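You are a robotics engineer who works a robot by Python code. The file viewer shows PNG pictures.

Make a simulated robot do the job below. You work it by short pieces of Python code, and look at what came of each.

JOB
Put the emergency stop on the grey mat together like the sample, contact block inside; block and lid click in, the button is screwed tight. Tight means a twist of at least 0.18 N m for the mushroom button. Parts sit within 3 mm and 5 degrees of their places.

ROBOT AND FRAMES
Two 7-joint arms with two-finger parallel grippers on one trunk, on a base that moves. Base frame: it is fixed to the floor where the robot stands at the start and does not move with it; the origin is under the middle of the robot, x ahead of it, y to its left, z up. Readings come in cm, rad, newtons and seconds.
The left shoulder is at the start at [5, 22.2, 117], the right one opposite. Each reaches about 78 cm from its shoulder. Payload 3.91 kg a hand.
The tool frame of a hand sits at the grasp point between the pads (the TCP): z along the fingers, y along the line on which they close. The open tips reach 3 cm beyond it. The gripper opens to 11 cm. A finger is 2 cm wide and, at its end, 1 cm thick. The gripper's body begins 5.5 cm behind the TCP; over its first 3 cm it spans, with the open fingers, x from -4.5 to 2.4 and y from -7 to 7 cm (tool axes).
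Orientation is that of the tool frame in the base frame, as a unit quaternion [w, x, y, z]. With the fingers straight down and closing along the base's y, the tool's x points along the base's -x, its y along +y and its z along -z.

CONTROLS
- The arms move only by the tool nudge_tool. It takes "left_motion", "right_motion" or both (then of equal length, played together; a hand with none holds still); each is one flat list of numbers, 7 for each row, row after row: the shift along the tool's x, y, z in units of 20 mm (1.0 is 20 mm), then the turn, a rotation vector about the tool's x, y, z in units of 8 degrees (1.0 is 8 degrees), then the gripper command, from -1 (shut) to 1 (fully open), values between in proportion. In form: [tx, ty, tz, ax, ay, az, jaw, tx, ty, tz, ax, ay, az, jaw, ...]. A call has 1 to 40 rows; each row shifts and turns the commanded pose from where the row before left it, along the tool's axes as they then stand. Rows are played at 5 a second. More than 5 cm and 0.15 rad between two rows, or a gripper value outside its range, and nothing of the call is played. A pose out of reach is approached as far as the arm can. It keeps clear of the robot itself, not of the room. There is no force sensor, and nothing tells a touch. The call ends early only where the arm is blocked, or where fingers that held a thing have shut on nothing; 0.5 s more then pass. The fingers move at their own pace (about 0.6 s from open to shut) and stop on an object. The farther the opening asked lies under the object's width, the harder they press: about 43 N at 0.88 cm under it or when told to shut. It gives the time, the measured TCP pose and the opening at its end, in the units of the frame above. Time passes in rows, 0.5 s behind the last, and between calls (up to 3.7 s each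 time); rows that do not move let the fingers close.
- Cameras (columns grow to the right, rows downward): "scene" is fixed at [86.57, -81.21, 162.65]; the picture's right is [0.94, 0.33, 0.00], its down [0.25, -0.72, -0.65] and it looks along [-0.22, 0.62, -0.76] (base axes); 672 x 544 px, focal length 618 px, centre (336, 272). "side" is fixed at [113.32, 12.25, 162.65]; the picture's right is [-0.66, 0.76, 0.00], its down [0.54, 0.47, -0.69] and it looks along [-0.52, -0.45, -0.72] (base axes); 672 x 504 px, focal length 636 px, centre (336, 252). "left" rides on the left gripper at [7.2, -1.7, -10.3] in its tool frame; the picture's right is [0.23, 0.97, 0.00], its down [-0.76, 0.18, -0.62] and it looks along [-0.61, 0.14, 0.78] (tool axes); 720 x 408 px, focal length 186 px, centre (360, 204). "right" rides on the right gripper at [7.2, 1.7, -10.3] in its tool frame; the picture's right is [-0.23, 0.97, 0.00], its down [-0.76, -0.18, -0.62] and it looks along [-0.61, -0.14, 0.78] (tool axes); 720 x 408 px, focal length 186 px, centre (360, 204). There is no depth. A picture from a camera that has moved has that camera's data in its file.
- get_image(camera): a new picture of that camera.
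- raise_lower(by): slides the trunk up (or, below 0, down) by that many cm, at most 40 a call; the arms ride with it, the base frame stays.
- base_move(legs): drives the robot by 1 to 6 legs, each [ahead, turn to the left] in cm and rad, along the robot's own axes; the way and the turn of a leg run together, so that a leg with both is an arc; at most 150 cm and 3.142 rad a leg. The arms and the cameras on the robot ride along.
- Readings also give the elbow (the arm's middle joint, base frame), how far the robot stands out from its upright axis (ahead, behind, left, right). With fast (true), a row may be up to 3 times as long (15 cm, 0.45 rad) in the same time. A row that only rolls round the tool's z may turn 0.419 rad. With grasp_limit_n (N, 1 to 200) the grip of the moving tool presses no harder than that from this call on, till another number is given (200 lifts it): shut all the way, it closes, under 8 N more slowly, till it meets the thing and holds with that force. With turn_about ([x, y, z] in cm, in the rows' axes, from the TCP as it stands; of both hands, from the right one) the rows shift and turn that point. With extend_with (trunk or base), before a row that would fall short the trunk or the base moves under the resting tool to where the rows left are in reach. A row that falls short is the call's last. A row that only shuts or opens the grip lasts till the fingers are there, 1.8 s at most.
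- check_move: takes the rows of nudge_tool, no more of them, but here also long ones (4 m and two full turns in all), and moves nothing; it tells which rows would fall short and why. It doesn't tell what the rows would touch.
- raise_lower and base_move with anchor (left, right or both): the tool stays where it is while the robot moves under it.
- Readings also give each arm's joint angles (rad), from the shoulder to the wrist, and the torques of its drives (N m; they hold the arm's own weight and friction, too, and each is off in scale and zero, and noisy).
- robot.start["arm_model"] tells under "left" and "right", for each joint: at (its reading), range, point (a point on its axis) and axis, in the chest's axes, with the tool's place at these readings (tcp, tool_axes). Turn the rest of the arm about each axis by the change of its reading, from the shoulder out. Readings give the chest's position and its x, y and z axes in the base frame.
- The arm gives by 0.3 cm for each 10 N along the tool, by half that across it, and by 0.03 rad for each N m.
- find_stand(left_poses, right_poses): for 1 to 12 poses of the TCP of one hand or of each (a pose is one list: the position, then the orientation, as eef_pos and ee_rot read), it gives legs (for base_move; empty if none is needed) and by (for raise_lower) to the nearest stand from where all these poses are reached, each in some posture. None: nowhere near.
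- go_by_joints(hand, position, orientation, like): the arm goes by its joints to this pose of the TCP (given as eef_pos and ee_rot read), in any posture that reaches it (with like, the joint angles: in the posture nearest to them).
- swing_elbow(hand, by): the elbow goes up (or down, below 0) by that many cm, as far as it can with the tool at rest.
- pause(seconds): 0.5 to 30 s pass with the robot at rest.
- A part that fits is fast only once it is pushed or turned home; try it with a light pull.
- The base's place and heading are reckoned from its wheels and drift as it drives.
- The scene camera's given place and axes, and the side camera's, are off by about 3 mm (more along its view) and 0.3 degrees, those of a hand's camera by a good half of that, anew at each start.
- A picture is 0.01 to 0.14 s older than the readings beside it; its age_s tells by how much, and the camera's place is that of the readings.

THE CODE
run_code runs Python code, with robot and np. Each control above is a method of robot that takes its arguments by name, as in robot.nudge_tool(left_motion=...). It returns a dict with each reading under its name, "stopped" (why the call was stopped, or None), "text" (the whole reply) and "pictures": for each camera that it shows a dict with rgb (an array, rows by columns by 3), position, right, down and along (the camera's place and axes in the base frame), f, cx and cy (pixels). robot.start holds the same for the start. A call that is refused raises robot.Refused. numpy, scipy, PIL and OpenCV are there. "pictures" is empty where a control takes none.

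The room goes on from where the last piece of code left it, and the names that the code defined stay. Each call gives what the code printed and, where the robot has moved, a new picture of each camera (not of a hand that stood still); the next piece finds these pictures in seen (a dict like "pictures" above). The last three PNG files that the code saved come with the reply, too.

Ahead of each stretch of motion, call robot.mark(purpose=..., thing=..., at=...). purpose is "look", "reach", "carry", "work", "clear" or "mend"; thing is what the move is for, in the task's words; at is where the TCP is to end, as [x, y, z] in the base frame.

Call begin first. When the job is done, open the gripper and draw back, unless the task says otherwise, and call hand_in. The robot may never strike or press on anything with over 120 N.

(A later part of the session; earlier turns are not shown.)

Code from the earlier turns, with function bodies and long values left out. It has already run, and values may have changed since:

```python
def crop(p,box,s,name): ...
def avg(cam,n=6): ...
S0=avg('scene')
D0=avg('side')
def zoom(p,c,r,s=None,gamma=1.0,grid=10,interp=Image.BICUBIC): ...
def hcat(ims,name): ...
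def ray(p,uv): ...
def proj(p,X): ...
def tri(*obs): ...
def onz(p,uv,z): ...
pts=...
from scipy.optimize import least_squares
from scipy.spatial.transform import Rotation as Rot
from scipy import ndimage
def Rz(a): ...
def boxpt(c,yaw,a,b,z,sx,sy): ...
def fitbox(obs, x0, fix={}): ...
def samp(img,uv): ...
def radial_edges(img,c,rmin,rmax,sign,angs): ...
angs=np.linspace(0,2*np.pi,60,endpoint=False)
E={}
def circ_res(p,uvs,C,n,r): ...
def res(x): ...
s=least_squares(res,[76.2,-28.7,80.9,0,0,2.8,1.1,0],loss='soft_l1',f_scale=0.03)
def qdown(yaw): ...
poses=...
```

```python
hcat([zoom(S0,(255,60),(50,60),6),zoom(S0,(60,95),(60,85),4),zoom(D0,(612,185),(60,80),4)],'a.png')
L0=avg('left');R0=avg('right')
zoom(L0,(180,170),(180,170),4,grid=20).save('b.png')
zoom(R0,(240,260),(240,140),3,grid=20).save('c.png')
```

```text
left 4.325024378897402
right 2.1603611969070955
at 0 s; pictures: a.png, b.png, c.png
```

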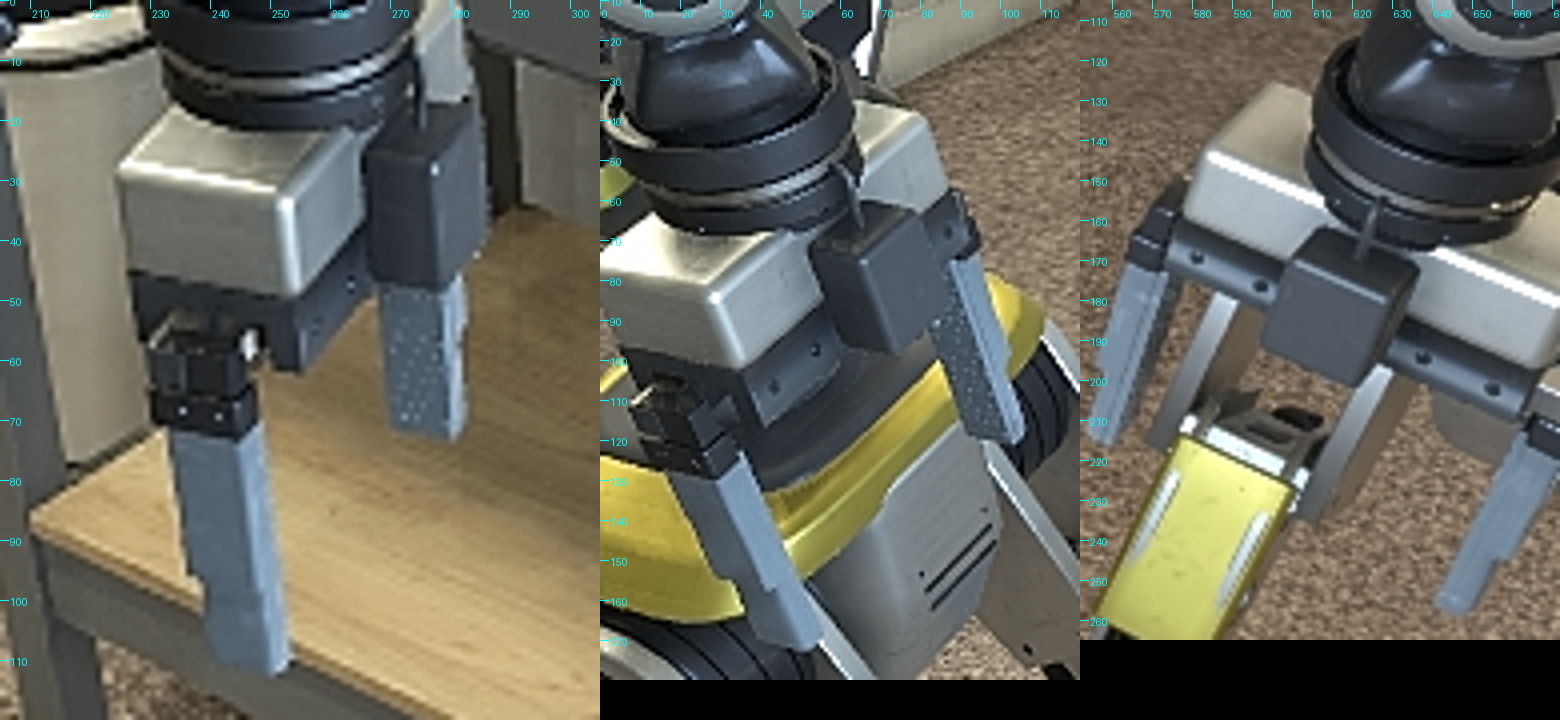

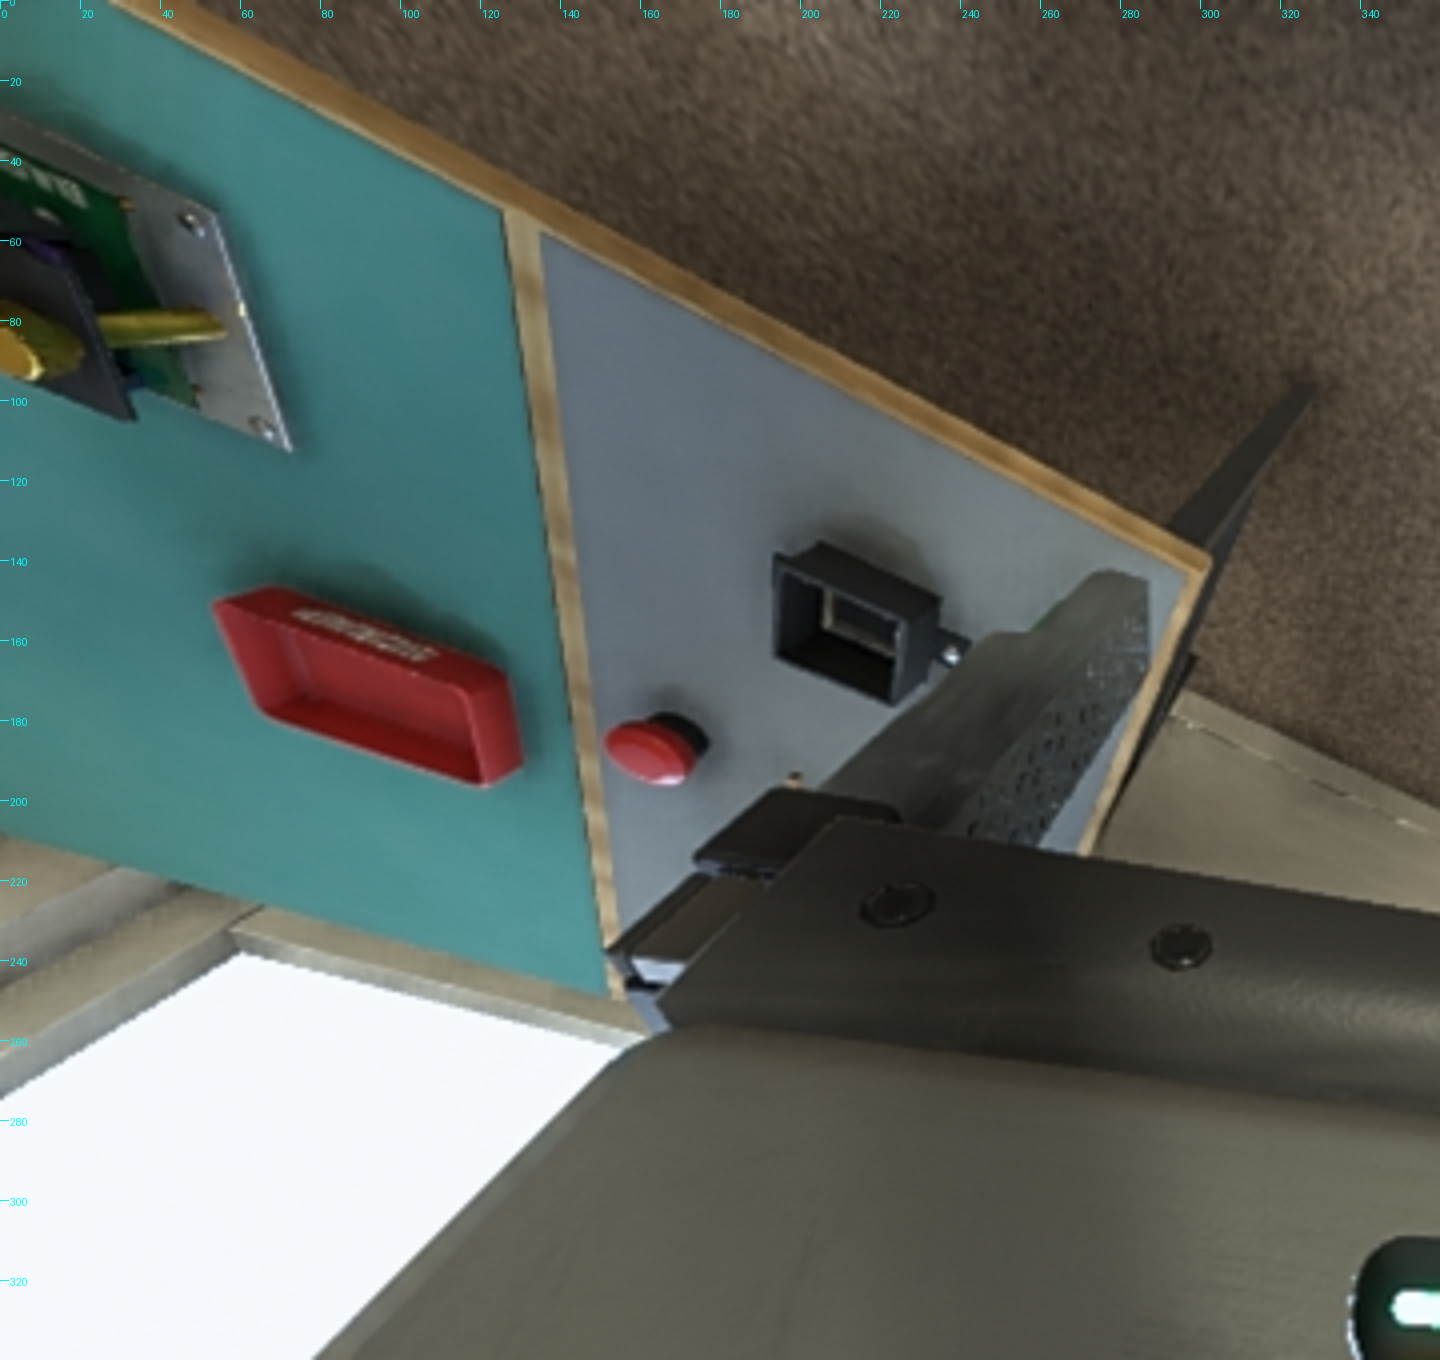

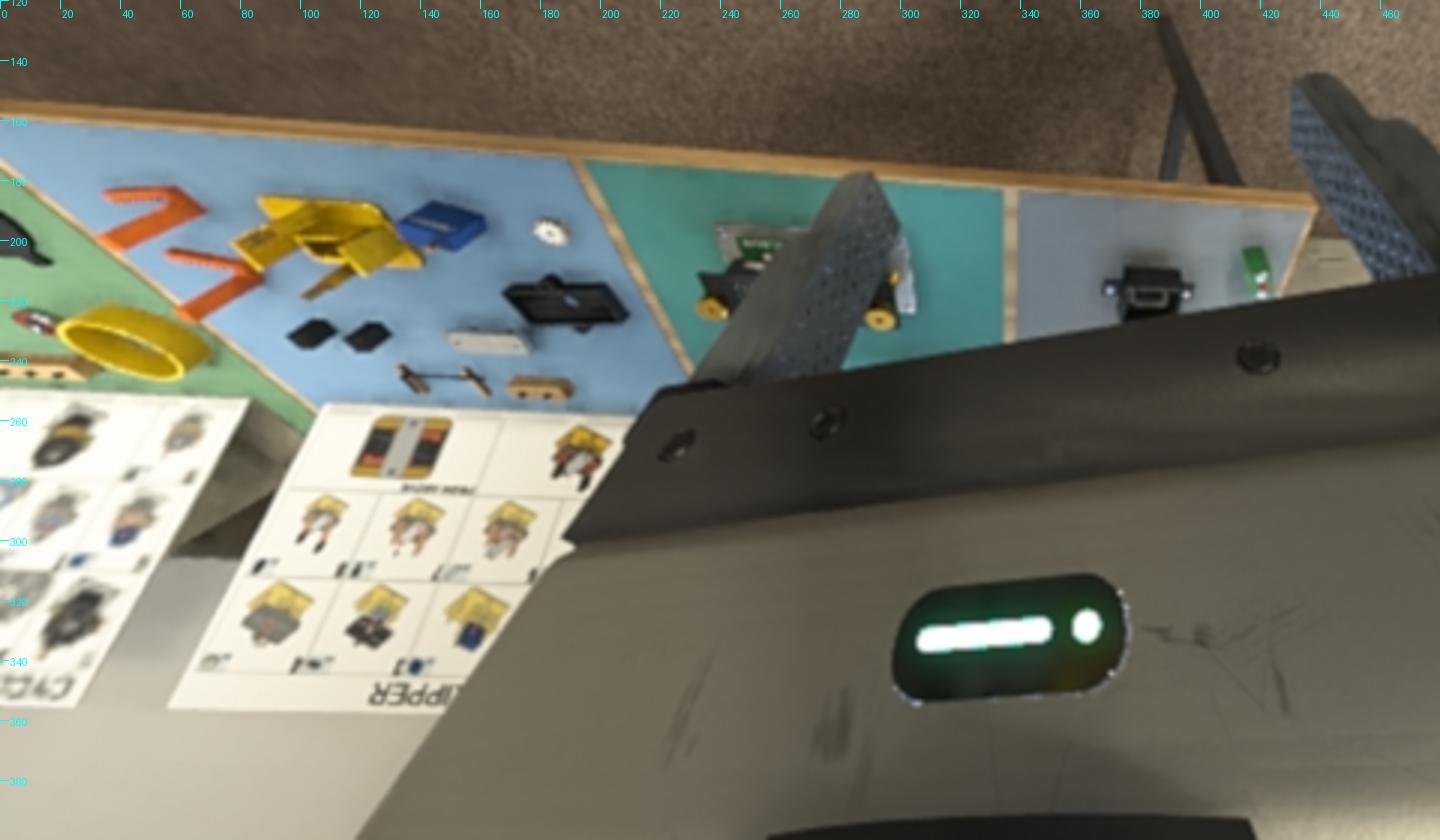

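```python
TY=-17.8;TO=np.array([54.92,-10.85,0])
def t2b(p): return TO+Rz(TY)@np.array(p,float)
def b2t(p): return Rz(-TY)@(np.array(p,float)-TO)
for uv in [(297,172),(360,202),(430,236),(327,95)]: print('L floor',b2t(onz(L0,uv,0)))
for n,uv in dict(benchleg1=(478,269),benchleg2=(217,134),benchleg3=(540,196),wall1=(560,192),wall2=(671,240),wall3=(671,298),wall4=(603,415)).items(): print(n,b2t(onz(S0,uv,0)))
print('robot',b2t([0,0,0]))
print('handle',b2t(tri((S0,(413,38)),(L0,(618,195)))[0]), 'sponge',tri((S0,(536,5)),(L0,(567,294))),b2t(tri((S0,(536,5)),(L0,(567,294)))[0]))
AM=robot.start['arm_model']
def fk(h,q):
    m=AM[h];R=np.eye(3);t=np.zeros(3);pts=[]
    for i in range(7):
        p=np.array(m['point'][i]);a=np.array(m['axis'][i]);a=a/np.linalg.norm(a)
        pts.append(R@p+t)
        Ri=Rot.from_rotvec(a*(q[i]-m['at'][i])).as_matrix()
        t=t+R@(p-Ri@p);R=R@Ri
    return R@np.array(m['tcp'])+t,R@np.array(m['tool_axes']).T,np.array(pts)
def Rd(yaw): return Rz(yaw)@np.diag([-1,1,-1.])
def ik(h,p,R,q0,w=0.02):
    m=AM[h];lo,hi=np.array(m['range']).T
    def res(q):
        a,b,_=fk(h,q);return np.r_[a-p,20*Rot.from_matrix(b@R.T).as_rotvec(),w*(q-q0)]
    s=least_squares(res,np.clip(q0,lo+0.021,hi-0.021),bounds=(lo+0.02,hi-0.02));return s.x,np.linalg.norm(s.fun[:6])
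print(fk('left',robot.start['left_joint angles'])[:2])
```

```text
L floor [60.15 -2.71  0.  ]
L floor [60.23 49.57  0.  ]
L floor [ 61.04 126.42   0.  ]
L floor [ 5.56 -4.47  0.  ]
benchleg1 [ 5.96 85.23  0.  ]
benchleg2 [-120.71   85.82    0.  ]
benchleg3 [  7.02 133.1    0.  ]
wall1 [ 12.26 139.96   0.  ]
wall2 [ 55.18 139.94   0.  ]
wall3 [ 63.79 112.81   0.  ]
wall4 [61.93 57.32  0.  ]
robot [-55.61  -6.46   0.  ]
handle [-30.41  87.4   72.1 ] sponge (array([83.81, 80.2 , 87.61]), [0.48, 0.48]) [-0.33 95.52 87.61]
(array([45.57, -1.02, -9.66]), array([[-1., -0., -0.],
       [-0.,  1., -0.],
       [ 0., -0., -1.]]))
at 0 s; pictures: none, as the robot has not moved
```

```python
hcat([zoom(S0,(592,414),(80,130),4,gamma=2,grid=20),zoom(D0,(60,354),(60,150),3,grid=20),zoom(R0,(560,220),(110,90),4,gamma=0.7,grid=20)],'a.png')
def onu(p,uv,u):
    o,d=ray(p,uv);o=b2t(o);d=Rz(-TY)@d;return o+d*(u-o[0])/d[0]
for uv in [(60,238),(58,232),(160,260),(160,252),(0,275),(0,263)]: print(uv,onu(L0,uv,61.5),onu(L0,uv,59))
print(b2t(S0['position']),b2t(D0['position']))
for uv in [(606,430),(671,480),(625,425),(650,440),(671,330),(671,380)]: print(uv,onu(S0,uv,61.5),onu(S0,uv,59))
```

```text
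(60, 238) [ 61.5  -50.5   81.84] [ 59.   -48.84  82.96]
(58, 232) [ 61.5  -52.29  80.36] [ 59.   -50.57  81.53]
(160, 260) [ 61.5  -27.17  80.88] [ 59.   -26.24  82.03]
(160, 252) [ 61.5  -28.94  78.34] [ 59.   -27.96  79.58]
(0, 275) [ 61.5  -50.38  93.39] [ 59.   -48.72  94.15]
(0, 263) [ 61.5  -52.88  90.94] [ 59.   -51.14  91.78]
[ 51.64 -57.32 162.65] [ 48.54  39.85 162.65]
(606, 430) [61.5  28.24 36.84] [59.    6.54 68.75]
(671, 480) [ 61.5  -24.52 112.83] [ 59.   -32.84 125.46]
(625, 425) [61.5  11.61 65.49] [59.   -5.87 90.14]
(650, 440) [61.5  -9.57 95.19] [ 59.   -21.68 112.3 ]
(671, 330) [61.5  37.26 64.6 ] [59.   13.27 89.47]
(671, 380) [61.5   3.89 90.65] [ 59.   -11.63 108.91]
at 0 s; pictures: a.png
```

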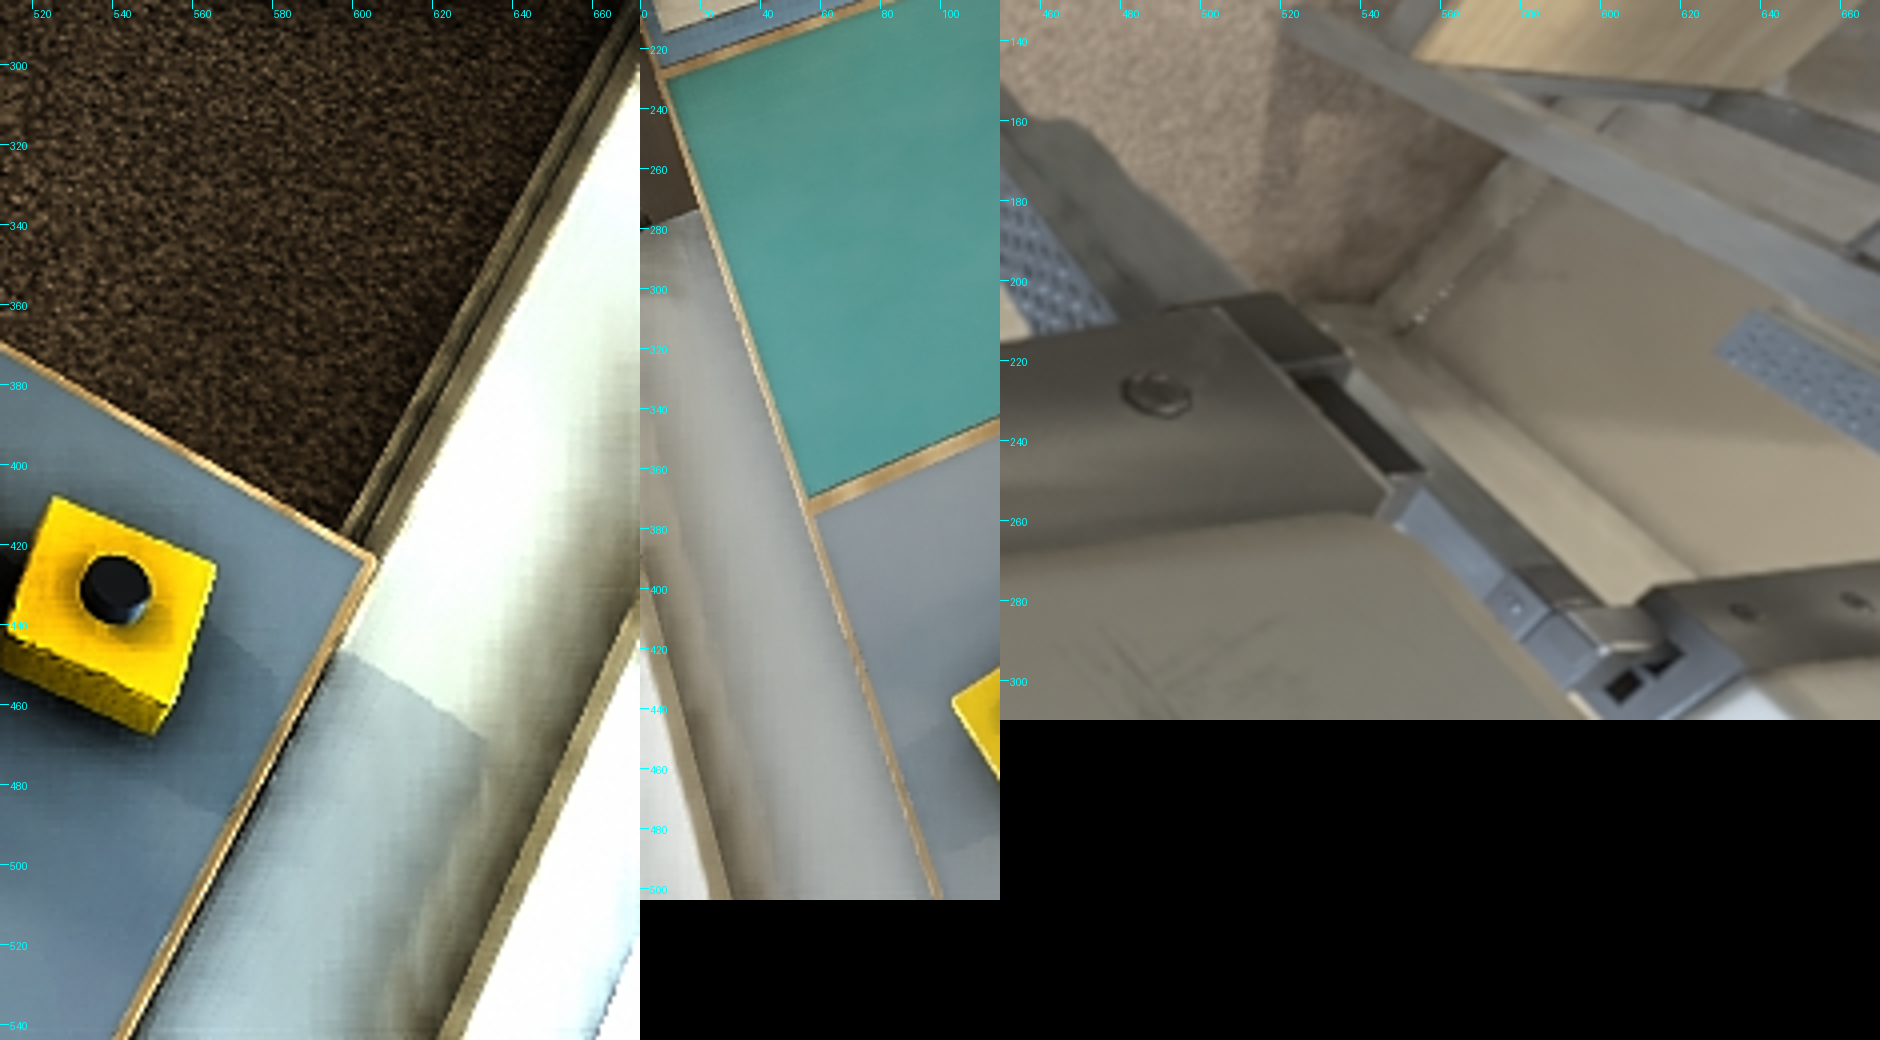

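```python
def uz(p,uv):
    o,d=ray(p,uv);o=b2t(o);d=Rz(-TY)@d;return o[[0,2]],d[[0,2]]
def inter(a,b):
    t=np.linalg.solve(np.c_[a[1],-b[1]],b[0]-a[0]);return a[0]+t[0]*a[1]
for s_,l_ in [((620,544),(58,232)),((671,432),(160,252)),((627,544),(60,238))]:
    print(inter(uz(S0,s_),uz(L0,l_)))
# stand candidates in table frame
def chestpose(u,v,hd,z,p,yaw):
    # p in table frame, yaw in table frame -> chest frame
    return Rz(-hd)@(np.array(p)-[u,v,z]),Rd(yaw-hd)
for h,(u,v,hd,z) in [('right',(8,32,-20,117)),('right',(15,34,-10,117)),('left',(10,24,-75,117)),('left',(5,24,-70,112)),('left',(10,24,-90,112))]:
    print(h,u,v,hd,z)
    q=np.array(AM[h]['at'])
    for n,p,yaws in [('blk',(5.94,-4.4,86),(17,197)),('box',(10.66,-13.9,86),(90,-90,0,180)),('lid',(50.6,-9.5,85),(9.7,189.7,-80)),('ring',(25.7,-10.5,83.5),(84,-96)),('btn',(24.65,-22.9,85),(0,-90))]:
        for y in yaws:
            pc,Rc=chestpose(u,v,hd,z,p,y)
            best=None
            for j7 in (-2,0,2):
                q0=q.copy();q0[6]=j7
                qq,e=ik(h,pc,Rc,q0,w=np.array([.02]*6+[0]))
                if best is None or e+0.01*np.abs(qq-q)[:6].sum()<best[2]: best=(qq,e,e+0.01*np.abs(qq-q)[:6].sum())
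            qq,e,_=best
            el=Rz(hd)@fk(h,qq)[2][3]+[u,v,z]
            print('  ',n,y,qq,round(e,2),el)
```

```text
[65.75 78.37]
[66.41 75.92]
[66.24 79.71]
right 8 32 -20 117
   blk 17 [ 0.26  2.03 -1.41  2.49 -2.18  0.54 -2.98] 3.29 [ -6.78 -15.6  128.1 ]
   blk 197 [ 1.96  2.55 -2.39  2.49 -2.13  1.53 -0.54] 3.29 [-21.24   0.02 106.62]
   box 90 [-0.09  2.12 -0.94  2.33 -1.87  0.46  1.9 ] 0.0 [ -1.52 -16.04 131.08]
   box -90 [-0.09  2.12 -0.94  2.33 -1.87  0.46 -1.24] 0.0 [ -1.52 -16.04 131.08]
   box 0 [-0.09  2.12 -0.94  2.33 -1.87  0.46 -2.81] 0.0 [ -1.52 -16.04 131.08]
   box 180 [-0.09  2.12 -0.94  2.33 -1.87  0.46  0.33] 0.0 [ -1.52 -16.04 131.09]
   lid 9.7 [-1.13  2.55  0.51  1.59 -1.17  0.66 -2.98] 6.4 [ 21.78 -13.57 126.12]
   lid 189.7 [-1.13  2.55  0.5   1.57 -1.09  0.66  0.07] 6.35 [ 21.77 -13.59 126.11]
   lid -80 [-1.13  2.55  0.5   1.57 -1.09  0.66 -1.51] 6.35 [ 21.77 -13.59 126.11]
   ring 84 [-0.99  2.01  0.28  2.12 -1.78  0.81  2.24] 0.0 [  7.22 -19.81 122.62]
   ring -96 [-0.99  2.01  0.28  2.12 -1.78  0.81 -0.91] 0.0 [  7.22 -19.81 122.63]
   btn 0 [-0.1   1.16  0.01  1.78 -1.99  1.56  2.98] 0.0 [ -3.48 -16.52 105.01]
   btn -90 [-0.76  1.84  0.14  1.78 -1.49  0.91 -1.61] 0.0 [  1.87 -19.9  121.47]
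right 15 34 -10 117
   blk 17 [-0.21  2.11 -1.8   2.49 -0.92 -0.52  1.82] 0.23 [ 13.86 -15.25 130.51]
   blk 197 [ 0.87  2.55 -2.3   2.49 -2.3   0.46 -0.31] 0.22 [ -5.83  -3.11 131.29]
   box 90 [-0.03  2.24 -1.59  2.27 -1.01 -0.06  0.82] 0.0 [ 12.28 -13.1  133.81]
   box -90 [ 0.29  2.26 -1.74  2.27 -1.8   0.16 -1.62] 0.0 [  6.71 -11.76 133.51]
   box 0 [-0.03  2.24 -1.59  2.27 -1.01 -0.06  2.39] 0.0 [ 12.28 -13.1  133.81]
   box 180 [-0.03  2.24 -1.59  2.27 -1.01 -0.06 -0.75] 0.0 [ 12.27 -13.1  133.81]
   lid 9.7 [-1.13  2.24  0.45  1.67 -1.3   0.81 -2.98] 0.06 [ 29.83 -14.41 123.47]
   lid 189.7 [-1.11  2.27  0.4   1.67 -1.25  0.78  0.14] 0.0 [ 30.37 -13.94 124.11]
   lid -80 [-1.11  2.27  0.4   1.67 -1.25  0.78 -1.44] 0.0 [ 30.37 -13.94 124.11]
   ring 84 [-0.18  2.03 -0.9   2.29 -2.01  0.47  2.3 ] 0.0 [ 14.59 -16.23 128.52]
   ring -96 [-0.18  2.03 -0.9   2.29 -2.01  0.47 -0.85] 0.0 [ 14.59 -16.22 128.52]
   btn 0 [-0.17  2.1  -0.99  1.89 -0.98  0.4   2.63] 0.0 [ 14.79 -15.52 130.11]
   btn -90 [-0.17  2.1  -0.99  1.89 -0.98  0.4  -2.08] 0.0 [ 14.79 -15.52 130.11]
left 10 24 -75 117
   blk 17 [ 1.51 -0.19 -1.93  1.71 -1.68  1.24  0.39] 0.0 [ 33.14  -4.81 114.67]
   blk 197 [ 1.51 -0.19 -1.93  1.71 -1.68  1.24 -2.76] 0.0 [ 33.14  -4.81 114.67]
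   box 90 [ 1.51 -0.08 -1.91  1.46 -1.6   1.24  1.3 ] 0.0 [ 36.28  -4.59 114.53]
   box -90 [ 1.51 -0.08 -1.91  1.46 -1.6   1.24 -1.85] 0.0 [ 36.27  -4.59 114.53]
   box 0 [ 1.51 -0.08 -1.91  1.46 -1.6   1.24 -0.28] 0.0 [ 36.28  -4.59 114.53]
   box 180 [ 1.51 -0.08 -1.91  1.46 -1.6   1.24  2.87] 0.0 [ 36.28  -4.59 114.53]
   lid 9.7 [ 1.55  1.02 -1.98  1.74 -1.66  1.15 -0.93] 0.0 [ 60.78  14.76 115.9 ]
   lid 189.7 [ 1.55  1.02 -1.98  1.74 -1.66  1.15  2.21] 0.0 [ 60.78  14.76 115.9 ]
   lid -80 [ 1.55  1.02 -1.98  1.74 -1.66  1.15 -2.49] 0.0 [ 60.78  14.76 115.9 ]
   ring 84 [ 1.5   0.41 -1.98  1.83 -1.76  1.17  1.11] 0.0 [ 49.71   0.55 114.13]
   ring -96 [ 1.5   0.41 -1.98  1.83 -1.76  1.17 -2.03] 0.0 [ 49.7    0.55 114.13]
   btn 0 [ 1.48  0.15 -1.9   1.23 -1.54  1.22 -0.75] 0.0 [ 43.03  -2.89 113.77]
   btn -90 [ 1.48  0.15 -1.9   1.23 -1.54  1.22 -2.32] 0.0 [ 43.03  -2.89 113.77]
left 5 24 -70 112
   blk 17 [ 1.62 -0.08 -1.84  1.84 -1.6   1.3   0.29] 0.0 [ 33.65  -2.29 112.83]
   blk 197 [ 1.62 -0.08 -1.84  1.84 -1.6   1.3  -2.85] 0.0 [ 33.65  -2.29 112.83]
   box 90 [ 1.61 -0.01 -1.84  1.55 -1.53  1.3   1.19] 0.0 [ 35.77  -1.78 112.51]
   box -90 [ 1.61 -0.01 -1.84  1.55 -1.53  1.3  -1.95] 0.0 [ 35.76  -1.78 112.51]
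   box 0 [ 1.61 -0.01 -1.84  1.55 -1.53  1.3  -0.38] 0.0 [ 35.76  -1.78 112.51]
   box 180 [ 1.61 -0.01 -1.84  1.55 -1.53  1.3   2.76] 0.0 [ 35.77  -1.78 112.51]
   lid 9.7 [ 1.63  0.97 -1.92  1.59 -1.54  1.27 -1.13] 0.0 [ 55.92  17.59 112.45]
   lid 189.7 [ 1.63  0.97 -1.92  1.59 -1.54  1.27  2.01] 0.0 [ 55.92  17.59 112.45]
   lid -80 [ 1.63  0.97 -1.92  1.59 -1.54  1.27 -2.7 ] 0.0 [ 55.92  17.59 112.45]
   ring 84 [ 1.59  0.47 -1.91  1.84 -1.65  1.24  0.93] 0.0 [ 48.05   5.2  111.87]
   ring -96 [ 1.59  0.47 -1.91  1.84 -1.65  1.24 -2.21] 0.0 [ 48.05   5.19 111.87]
   btn 0 [ 1.57  0.17 -1.85  1.2  -1.47  1.31 -0.89] 0.0 [ 40.56   0.05 111.31]
   btn -90 [ 1.57  0.17 -1.85  1.2  -1.47  1.31 -2.46] 0.0 [ 40.56   0.05 111.31]
left 10 24 -90 112
   blk 17 [ 1.62  0.09 -1.85  1.96 -1.63  1.3   0.6 ] 0.0 [ 32.95 -10.8  112.95]
   blk 197 [ 1.62  0.09 -1.85  1.96 -1.63  1.3  -2.54] 0.0 [ 32.95 -10.8  112.95]
   box 90 [ 1.62  0.27 -1.86  1.78 -1.58  1.29  1.51] 0.0 [ 38.17 -10.21 112.95]
   box -90 [ 1.62  0.27 -1.86  1.78 -1.58  1.29 -1.63] 0.0 [ 38.17 -10.21 112.95]
   box 0 [ 1.62  0.27 -1.86  1.78 -1.58  1.29 -0.06] 0.0 [ 38.17 -10.21 112.95]
   box 180 [ 2.01  0.05 -2.3   1.78 -1.17  0.85  2.98] 0.0 [ 32.24  -8.55 123.43]
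   lid 9.7 [ 1.63  1.53 -1.91  2.01 -1.69  1.32 -0.91] 0.0 [ 61.89  15.99 111.51]
   lid 189.7 [ 1.63  1.53 -1.91  2.01 -1.69  1.32  2.23] 0.0 [ 61.89  15.99 111.51]
   lid -80 [ 1.63  1.53 -1.91  2.01 -1.69  1.32 -2.48] 0.0 [ 61.89  15.99 111.51]
   ring 84 [ 1.61  0.79 -1.97  2.14 -1.75  1.24  1.27] 0.0 [ 51.98  -3.34 112.08]
   ring -96 [ 1.61  0.79 -1.97  2.14 -1.75  1.24 -1.87] 0.0 [ 51.98  -3.34 112.08]
   btn 0 [ 1.61  0.59 -1.89  1.62 -1.55  1.27 -0.55] 0.0 [ 47.11  -6.84 112.44]
   btn -90 [ 1.61  0.59 -1.89  1.62 -1.55  1.27 -2.12] 0.0 [ 47.11  -6.84 112.44]
at 0 s; pictures: none, as the robot has not moved
```

```python
def simlegs(s,legs,n=40):
    out=[np.array(s,float)]
    for L,a in legs:
        for i in range(n):
            x,y,h=out[-1];out.append(np.array([x+L/n*np.cos(h+a/n/2),y+L/n*np.sin(h+a/n/2),h+a/n]))
    return np.array(out)
s0=np.r_[b2t([0,0,0])[:2],np.radians(17.8)]
goal=np.array([-3,24,np.radians(-62)])
def clr(s,p):
    q=(Rz(-np.degrees(s[2]))@np.r_[np.array(p)-s[:2],0])[:2]
    dx=max(q[0]-15,-29.3-q[0],0);dy=max(abs(q[1])-23,0);return np.hypot(dx,dy)
for th in (25,30,35,40,45,50):
    t=np.radians(th)
    f=lambda x: simlegs(s0,[[x[0],t],[x[1],goal[2]-s0[2]-t]])[-1][:2]-goal[:2]
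    x=least_squares(f,[40,20]).x;legs=[[x[0],t],[x[1],goal[2]-s0[2]-t]]
    tr=simlegs(s0,legs)
    print(th,np.array(legs).ravel(),f(x),'corner',round(min(clr(s,(0,0)) for s in tr),1),'hand v',round(max(s[1]+50*np.sin(s[2])+7*np.cos(s[2]) for s in tr),1))
print()
for L3 in (5,10):
  for th in (35,40,45,50,55):
    t=np.radians(th)
    f=lambda x: simlegs(s0,[[x[0],t],[x[1],goal[2]-s0[2]-t],[L3,0]])[-1][:2]-goal[:2]
    x=least_squares(f,[40,20]).x;legs=[[x[0],t],[x[1],goal[2]-s0[2]-t],[L3,0]]
    tr=simlegs(s0,legs)
    print(th,np.array(legs).ravel(),f(x),'corner',round(min(clr(s,(0,0)) for s in tr),1),'hand v',round(max(s[1]+50*np.sin(s[2])+7*np.cos(s[2]) for s in tr),1))
def ony(p,uv,y):
    o,d=ray(p,uv);return o+d*(y-o[1])/d[1]
print('hip',ony(S0,(8,185),-20),ony(S0,(8,185),-24),'knee front',ony(S0,(163,292),-14),'pelvis front',ony(S0,(105,150),0))
```

```text
25 [60.98  0.44  0.44 -1.83] [-0. -0.] corner 0.0 hand v 63.2
30 [57.92  0.52  5.29 -1.92] [-0. -0.] corner 0.0 hand v 66.3
35 [54.75  0.61 10.27 -2.  ] [-0.  0.] corner 0.0 hand v 68.8
40 [51.5   0.7  15.4  -2.09] [-0.  0.] corner 1.1 hand v 70.5
45 [48.14  0.79 20.68 -2.18] [-0.  0.] corner 2.4 hand v 71.6
50 [44.68  0.87 26.12 -2.27] [-0. -0.] corner 3.9 hand v 71.9

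35 [61.42  0.61  1.08 -2.    5.    0.  ] [0. 0.] corner 0.0 hand v 72.5
40 [58.38  0.7   6.12 -2.09  5.    0.  ] [ 0. -0.] corner 1.0 hand v 74.6
45 [55.23  0.79 11.32 -2.18  5.    0.  ] [-0. -0.] corner 2.9 hand v 76.0
50 [51.96  0.87 16.69 -2.27  5.    0.  ] [0. 0.] corner 4.8 hand v 76.7
55 [48.59  0.96 22.24 -2.35  5.    0.  ] [-0.  0.] corner 6.6 hand v 76.6
35 [68.09  0.61 -8.11 -2.   10.    0.  ] [-0.  0.] corner 0.0 hand v 76.3
40 [65.26  0.7  -3.16 -2.09 10.    0.  ] [-0. -0.] corner 0.0 hand v 78.8
45 [62.31  0.79  1.97 -2.18 10.    0.  ] [-0.  0.] corner 0.3 hand v 80.5
50 [59.25  0.87  7.27 -2.27 10.    0.  ] [-0.  0.] corner 1.8 hand v 81.5
55 [56.07  0.96 12.75 -2.35 10.    0.  ] [-0.  0.] corner 3.3 hand v 81.7
hip [  1.45 -20.    87.22] [  7.02 -24.    92.15] knee front [ 23.13 -14.    57.83] pelvis front [ 7.32  0.   81.92]
at 0 s; pictures: none, as the robot has not moved
```

```python
goal=np.array([-3,24,np.radians(-63)]);t=np.radians(60)
f=lambda x: simlegs(s0,[[x[0],t],[x[1],goal[2]-s0[2]-t]])[-1][:2]-goal[:2]
x=least_squares(f,[40,20]).x;legs=[[float(x[0]),float(t)],[float(x[1]),float(goal[2]-s0[2]-t)]]
tr=simlegs(s0,legs)
print(legs,'corner',round(min(clr(s,(0,0)) for s in tr),1),'hand v',round(max(s[1]+50*np.sin(s[2])+7*np.cos(s[2]) for s in tr),1))
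end=t2b(np.r_[goal[:2],0]+Rz(-63)@np.array([45.5,-1.1,107.4]))
robot.mark(purpose='reach',thing='contact block',at=end.tolist())
r=robot.base_move(legs=legs);print(r['text'])
```

```text
[[37.85401375553826, 1.0471975511965976], [37.24928875645238, -2.457423586808016]] corner 6.9 hand v 71.8
t: 9.0
left_eef_pos: [69.79, -31.28, 107.3]
left_ee_rot: [0.0, 0.627, 0.779, -0.001]
left_opening: 10.97
left_joint angles: [1.866, 0.166, -1.665, 1.382, -1.278, 1.583, -1.937]
left_joint torques: [13.04, 1.92, 6.77, -2.17, 0.05, 0.1, -0.04]
left_elbow: [92.7, -13.67, 125.43]
right_eef_pos: [40.07, -20.91, 111.94]
right_ee_rot: [0.0, 0.627, 0.779, 0.0]
right_opening: 11.02
right_joint angles: [-0.11, 2.082, 0.476, 2.262, -0.967, 1.491, -2.321]
right_joint torques: [4.94, 6.98, 3.54, -3.04, 0.1, 0.13, -0.07]
right_elbow: [16.18, -4.85, 131.99]
trunk travel left (down, up): [-41.2, 7.1]
robot x, y, heading: [60.93, 13.55, -1.355]
stands out: [50.0, 29.3, 31.2, 55.1]
chest position: [60.98, 13.56, 116.94]
chest axes: [[0.2134, -0.977, 0.0002], [0.977, 0.2134, 0.0], [-0.0001, 0.0002, 1.0]]
cut short: leg 2
at 9 s; pictures: scene, right, left, side
```

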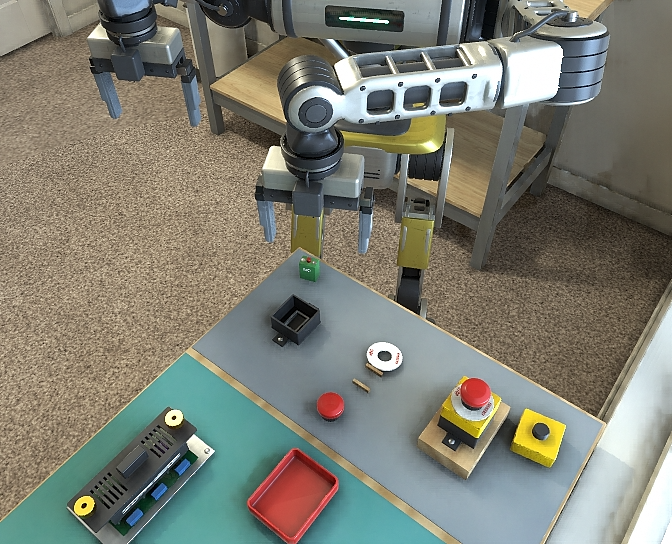

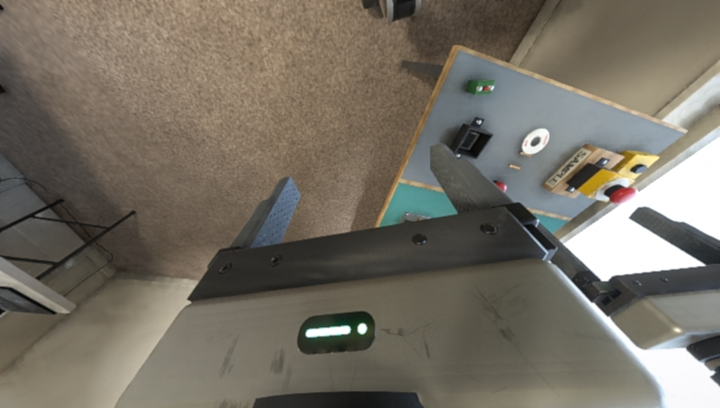

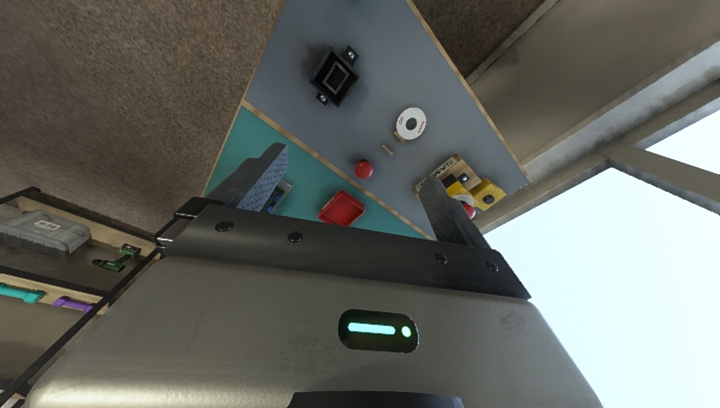

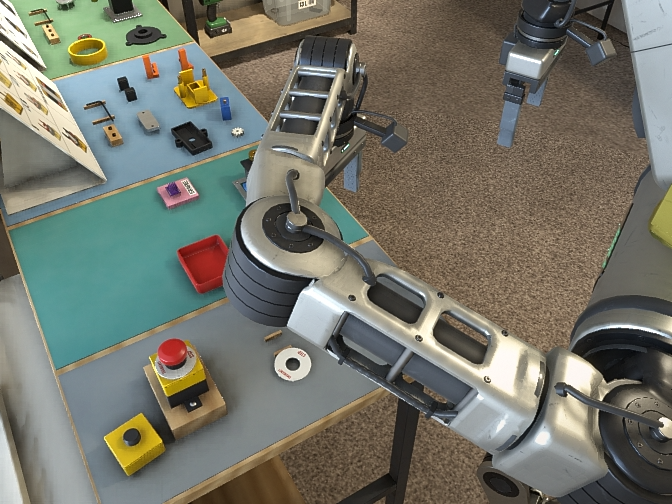

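```python
print(r['stopped'],[k for k in r])
S1=avg('scene');D1=avg('side');L1=avg('left',10);R1=avg('right')
zoom(L1,(390,130),(160,130),5,gamma=0.7,grid=10).save('a.png')
zoom(R1,(560,130),(140,100),5,gamma=0.8,grid=10).save('b.png')
hcat([zoom(S1,(350,240),(100,100),4,grid=20),zoom(D1,(480,420),(110,84),4,grid=20)],'c.png')
print(np.abs(S1['rgb']-S0['rgb'])[330:544,200:600].max())
```

```text
None ['stopped', 'text', 't', 'left_eef_pos', 'left_ee_rot', 'left_opening', 'left_joint angles', 'left_joint torques', 'left_elbow', 'right_eef_pos', 'right_ee_rot', 'right_opening', 'right_joint angles', 'right_joint torques', 'right_elbow', 'trunk travel left (down, up)', 'robot x, y, heading', 'stands out', 'chest position', 'chest axes', 'cut short', 'pictures']
scene 0.7229685886773709
side 0.6758150251729094
left 4.330122740050273
right 5.223347213011131
127.33333333333333
at 9 s; pictures: a.png, b.png, c.png
```

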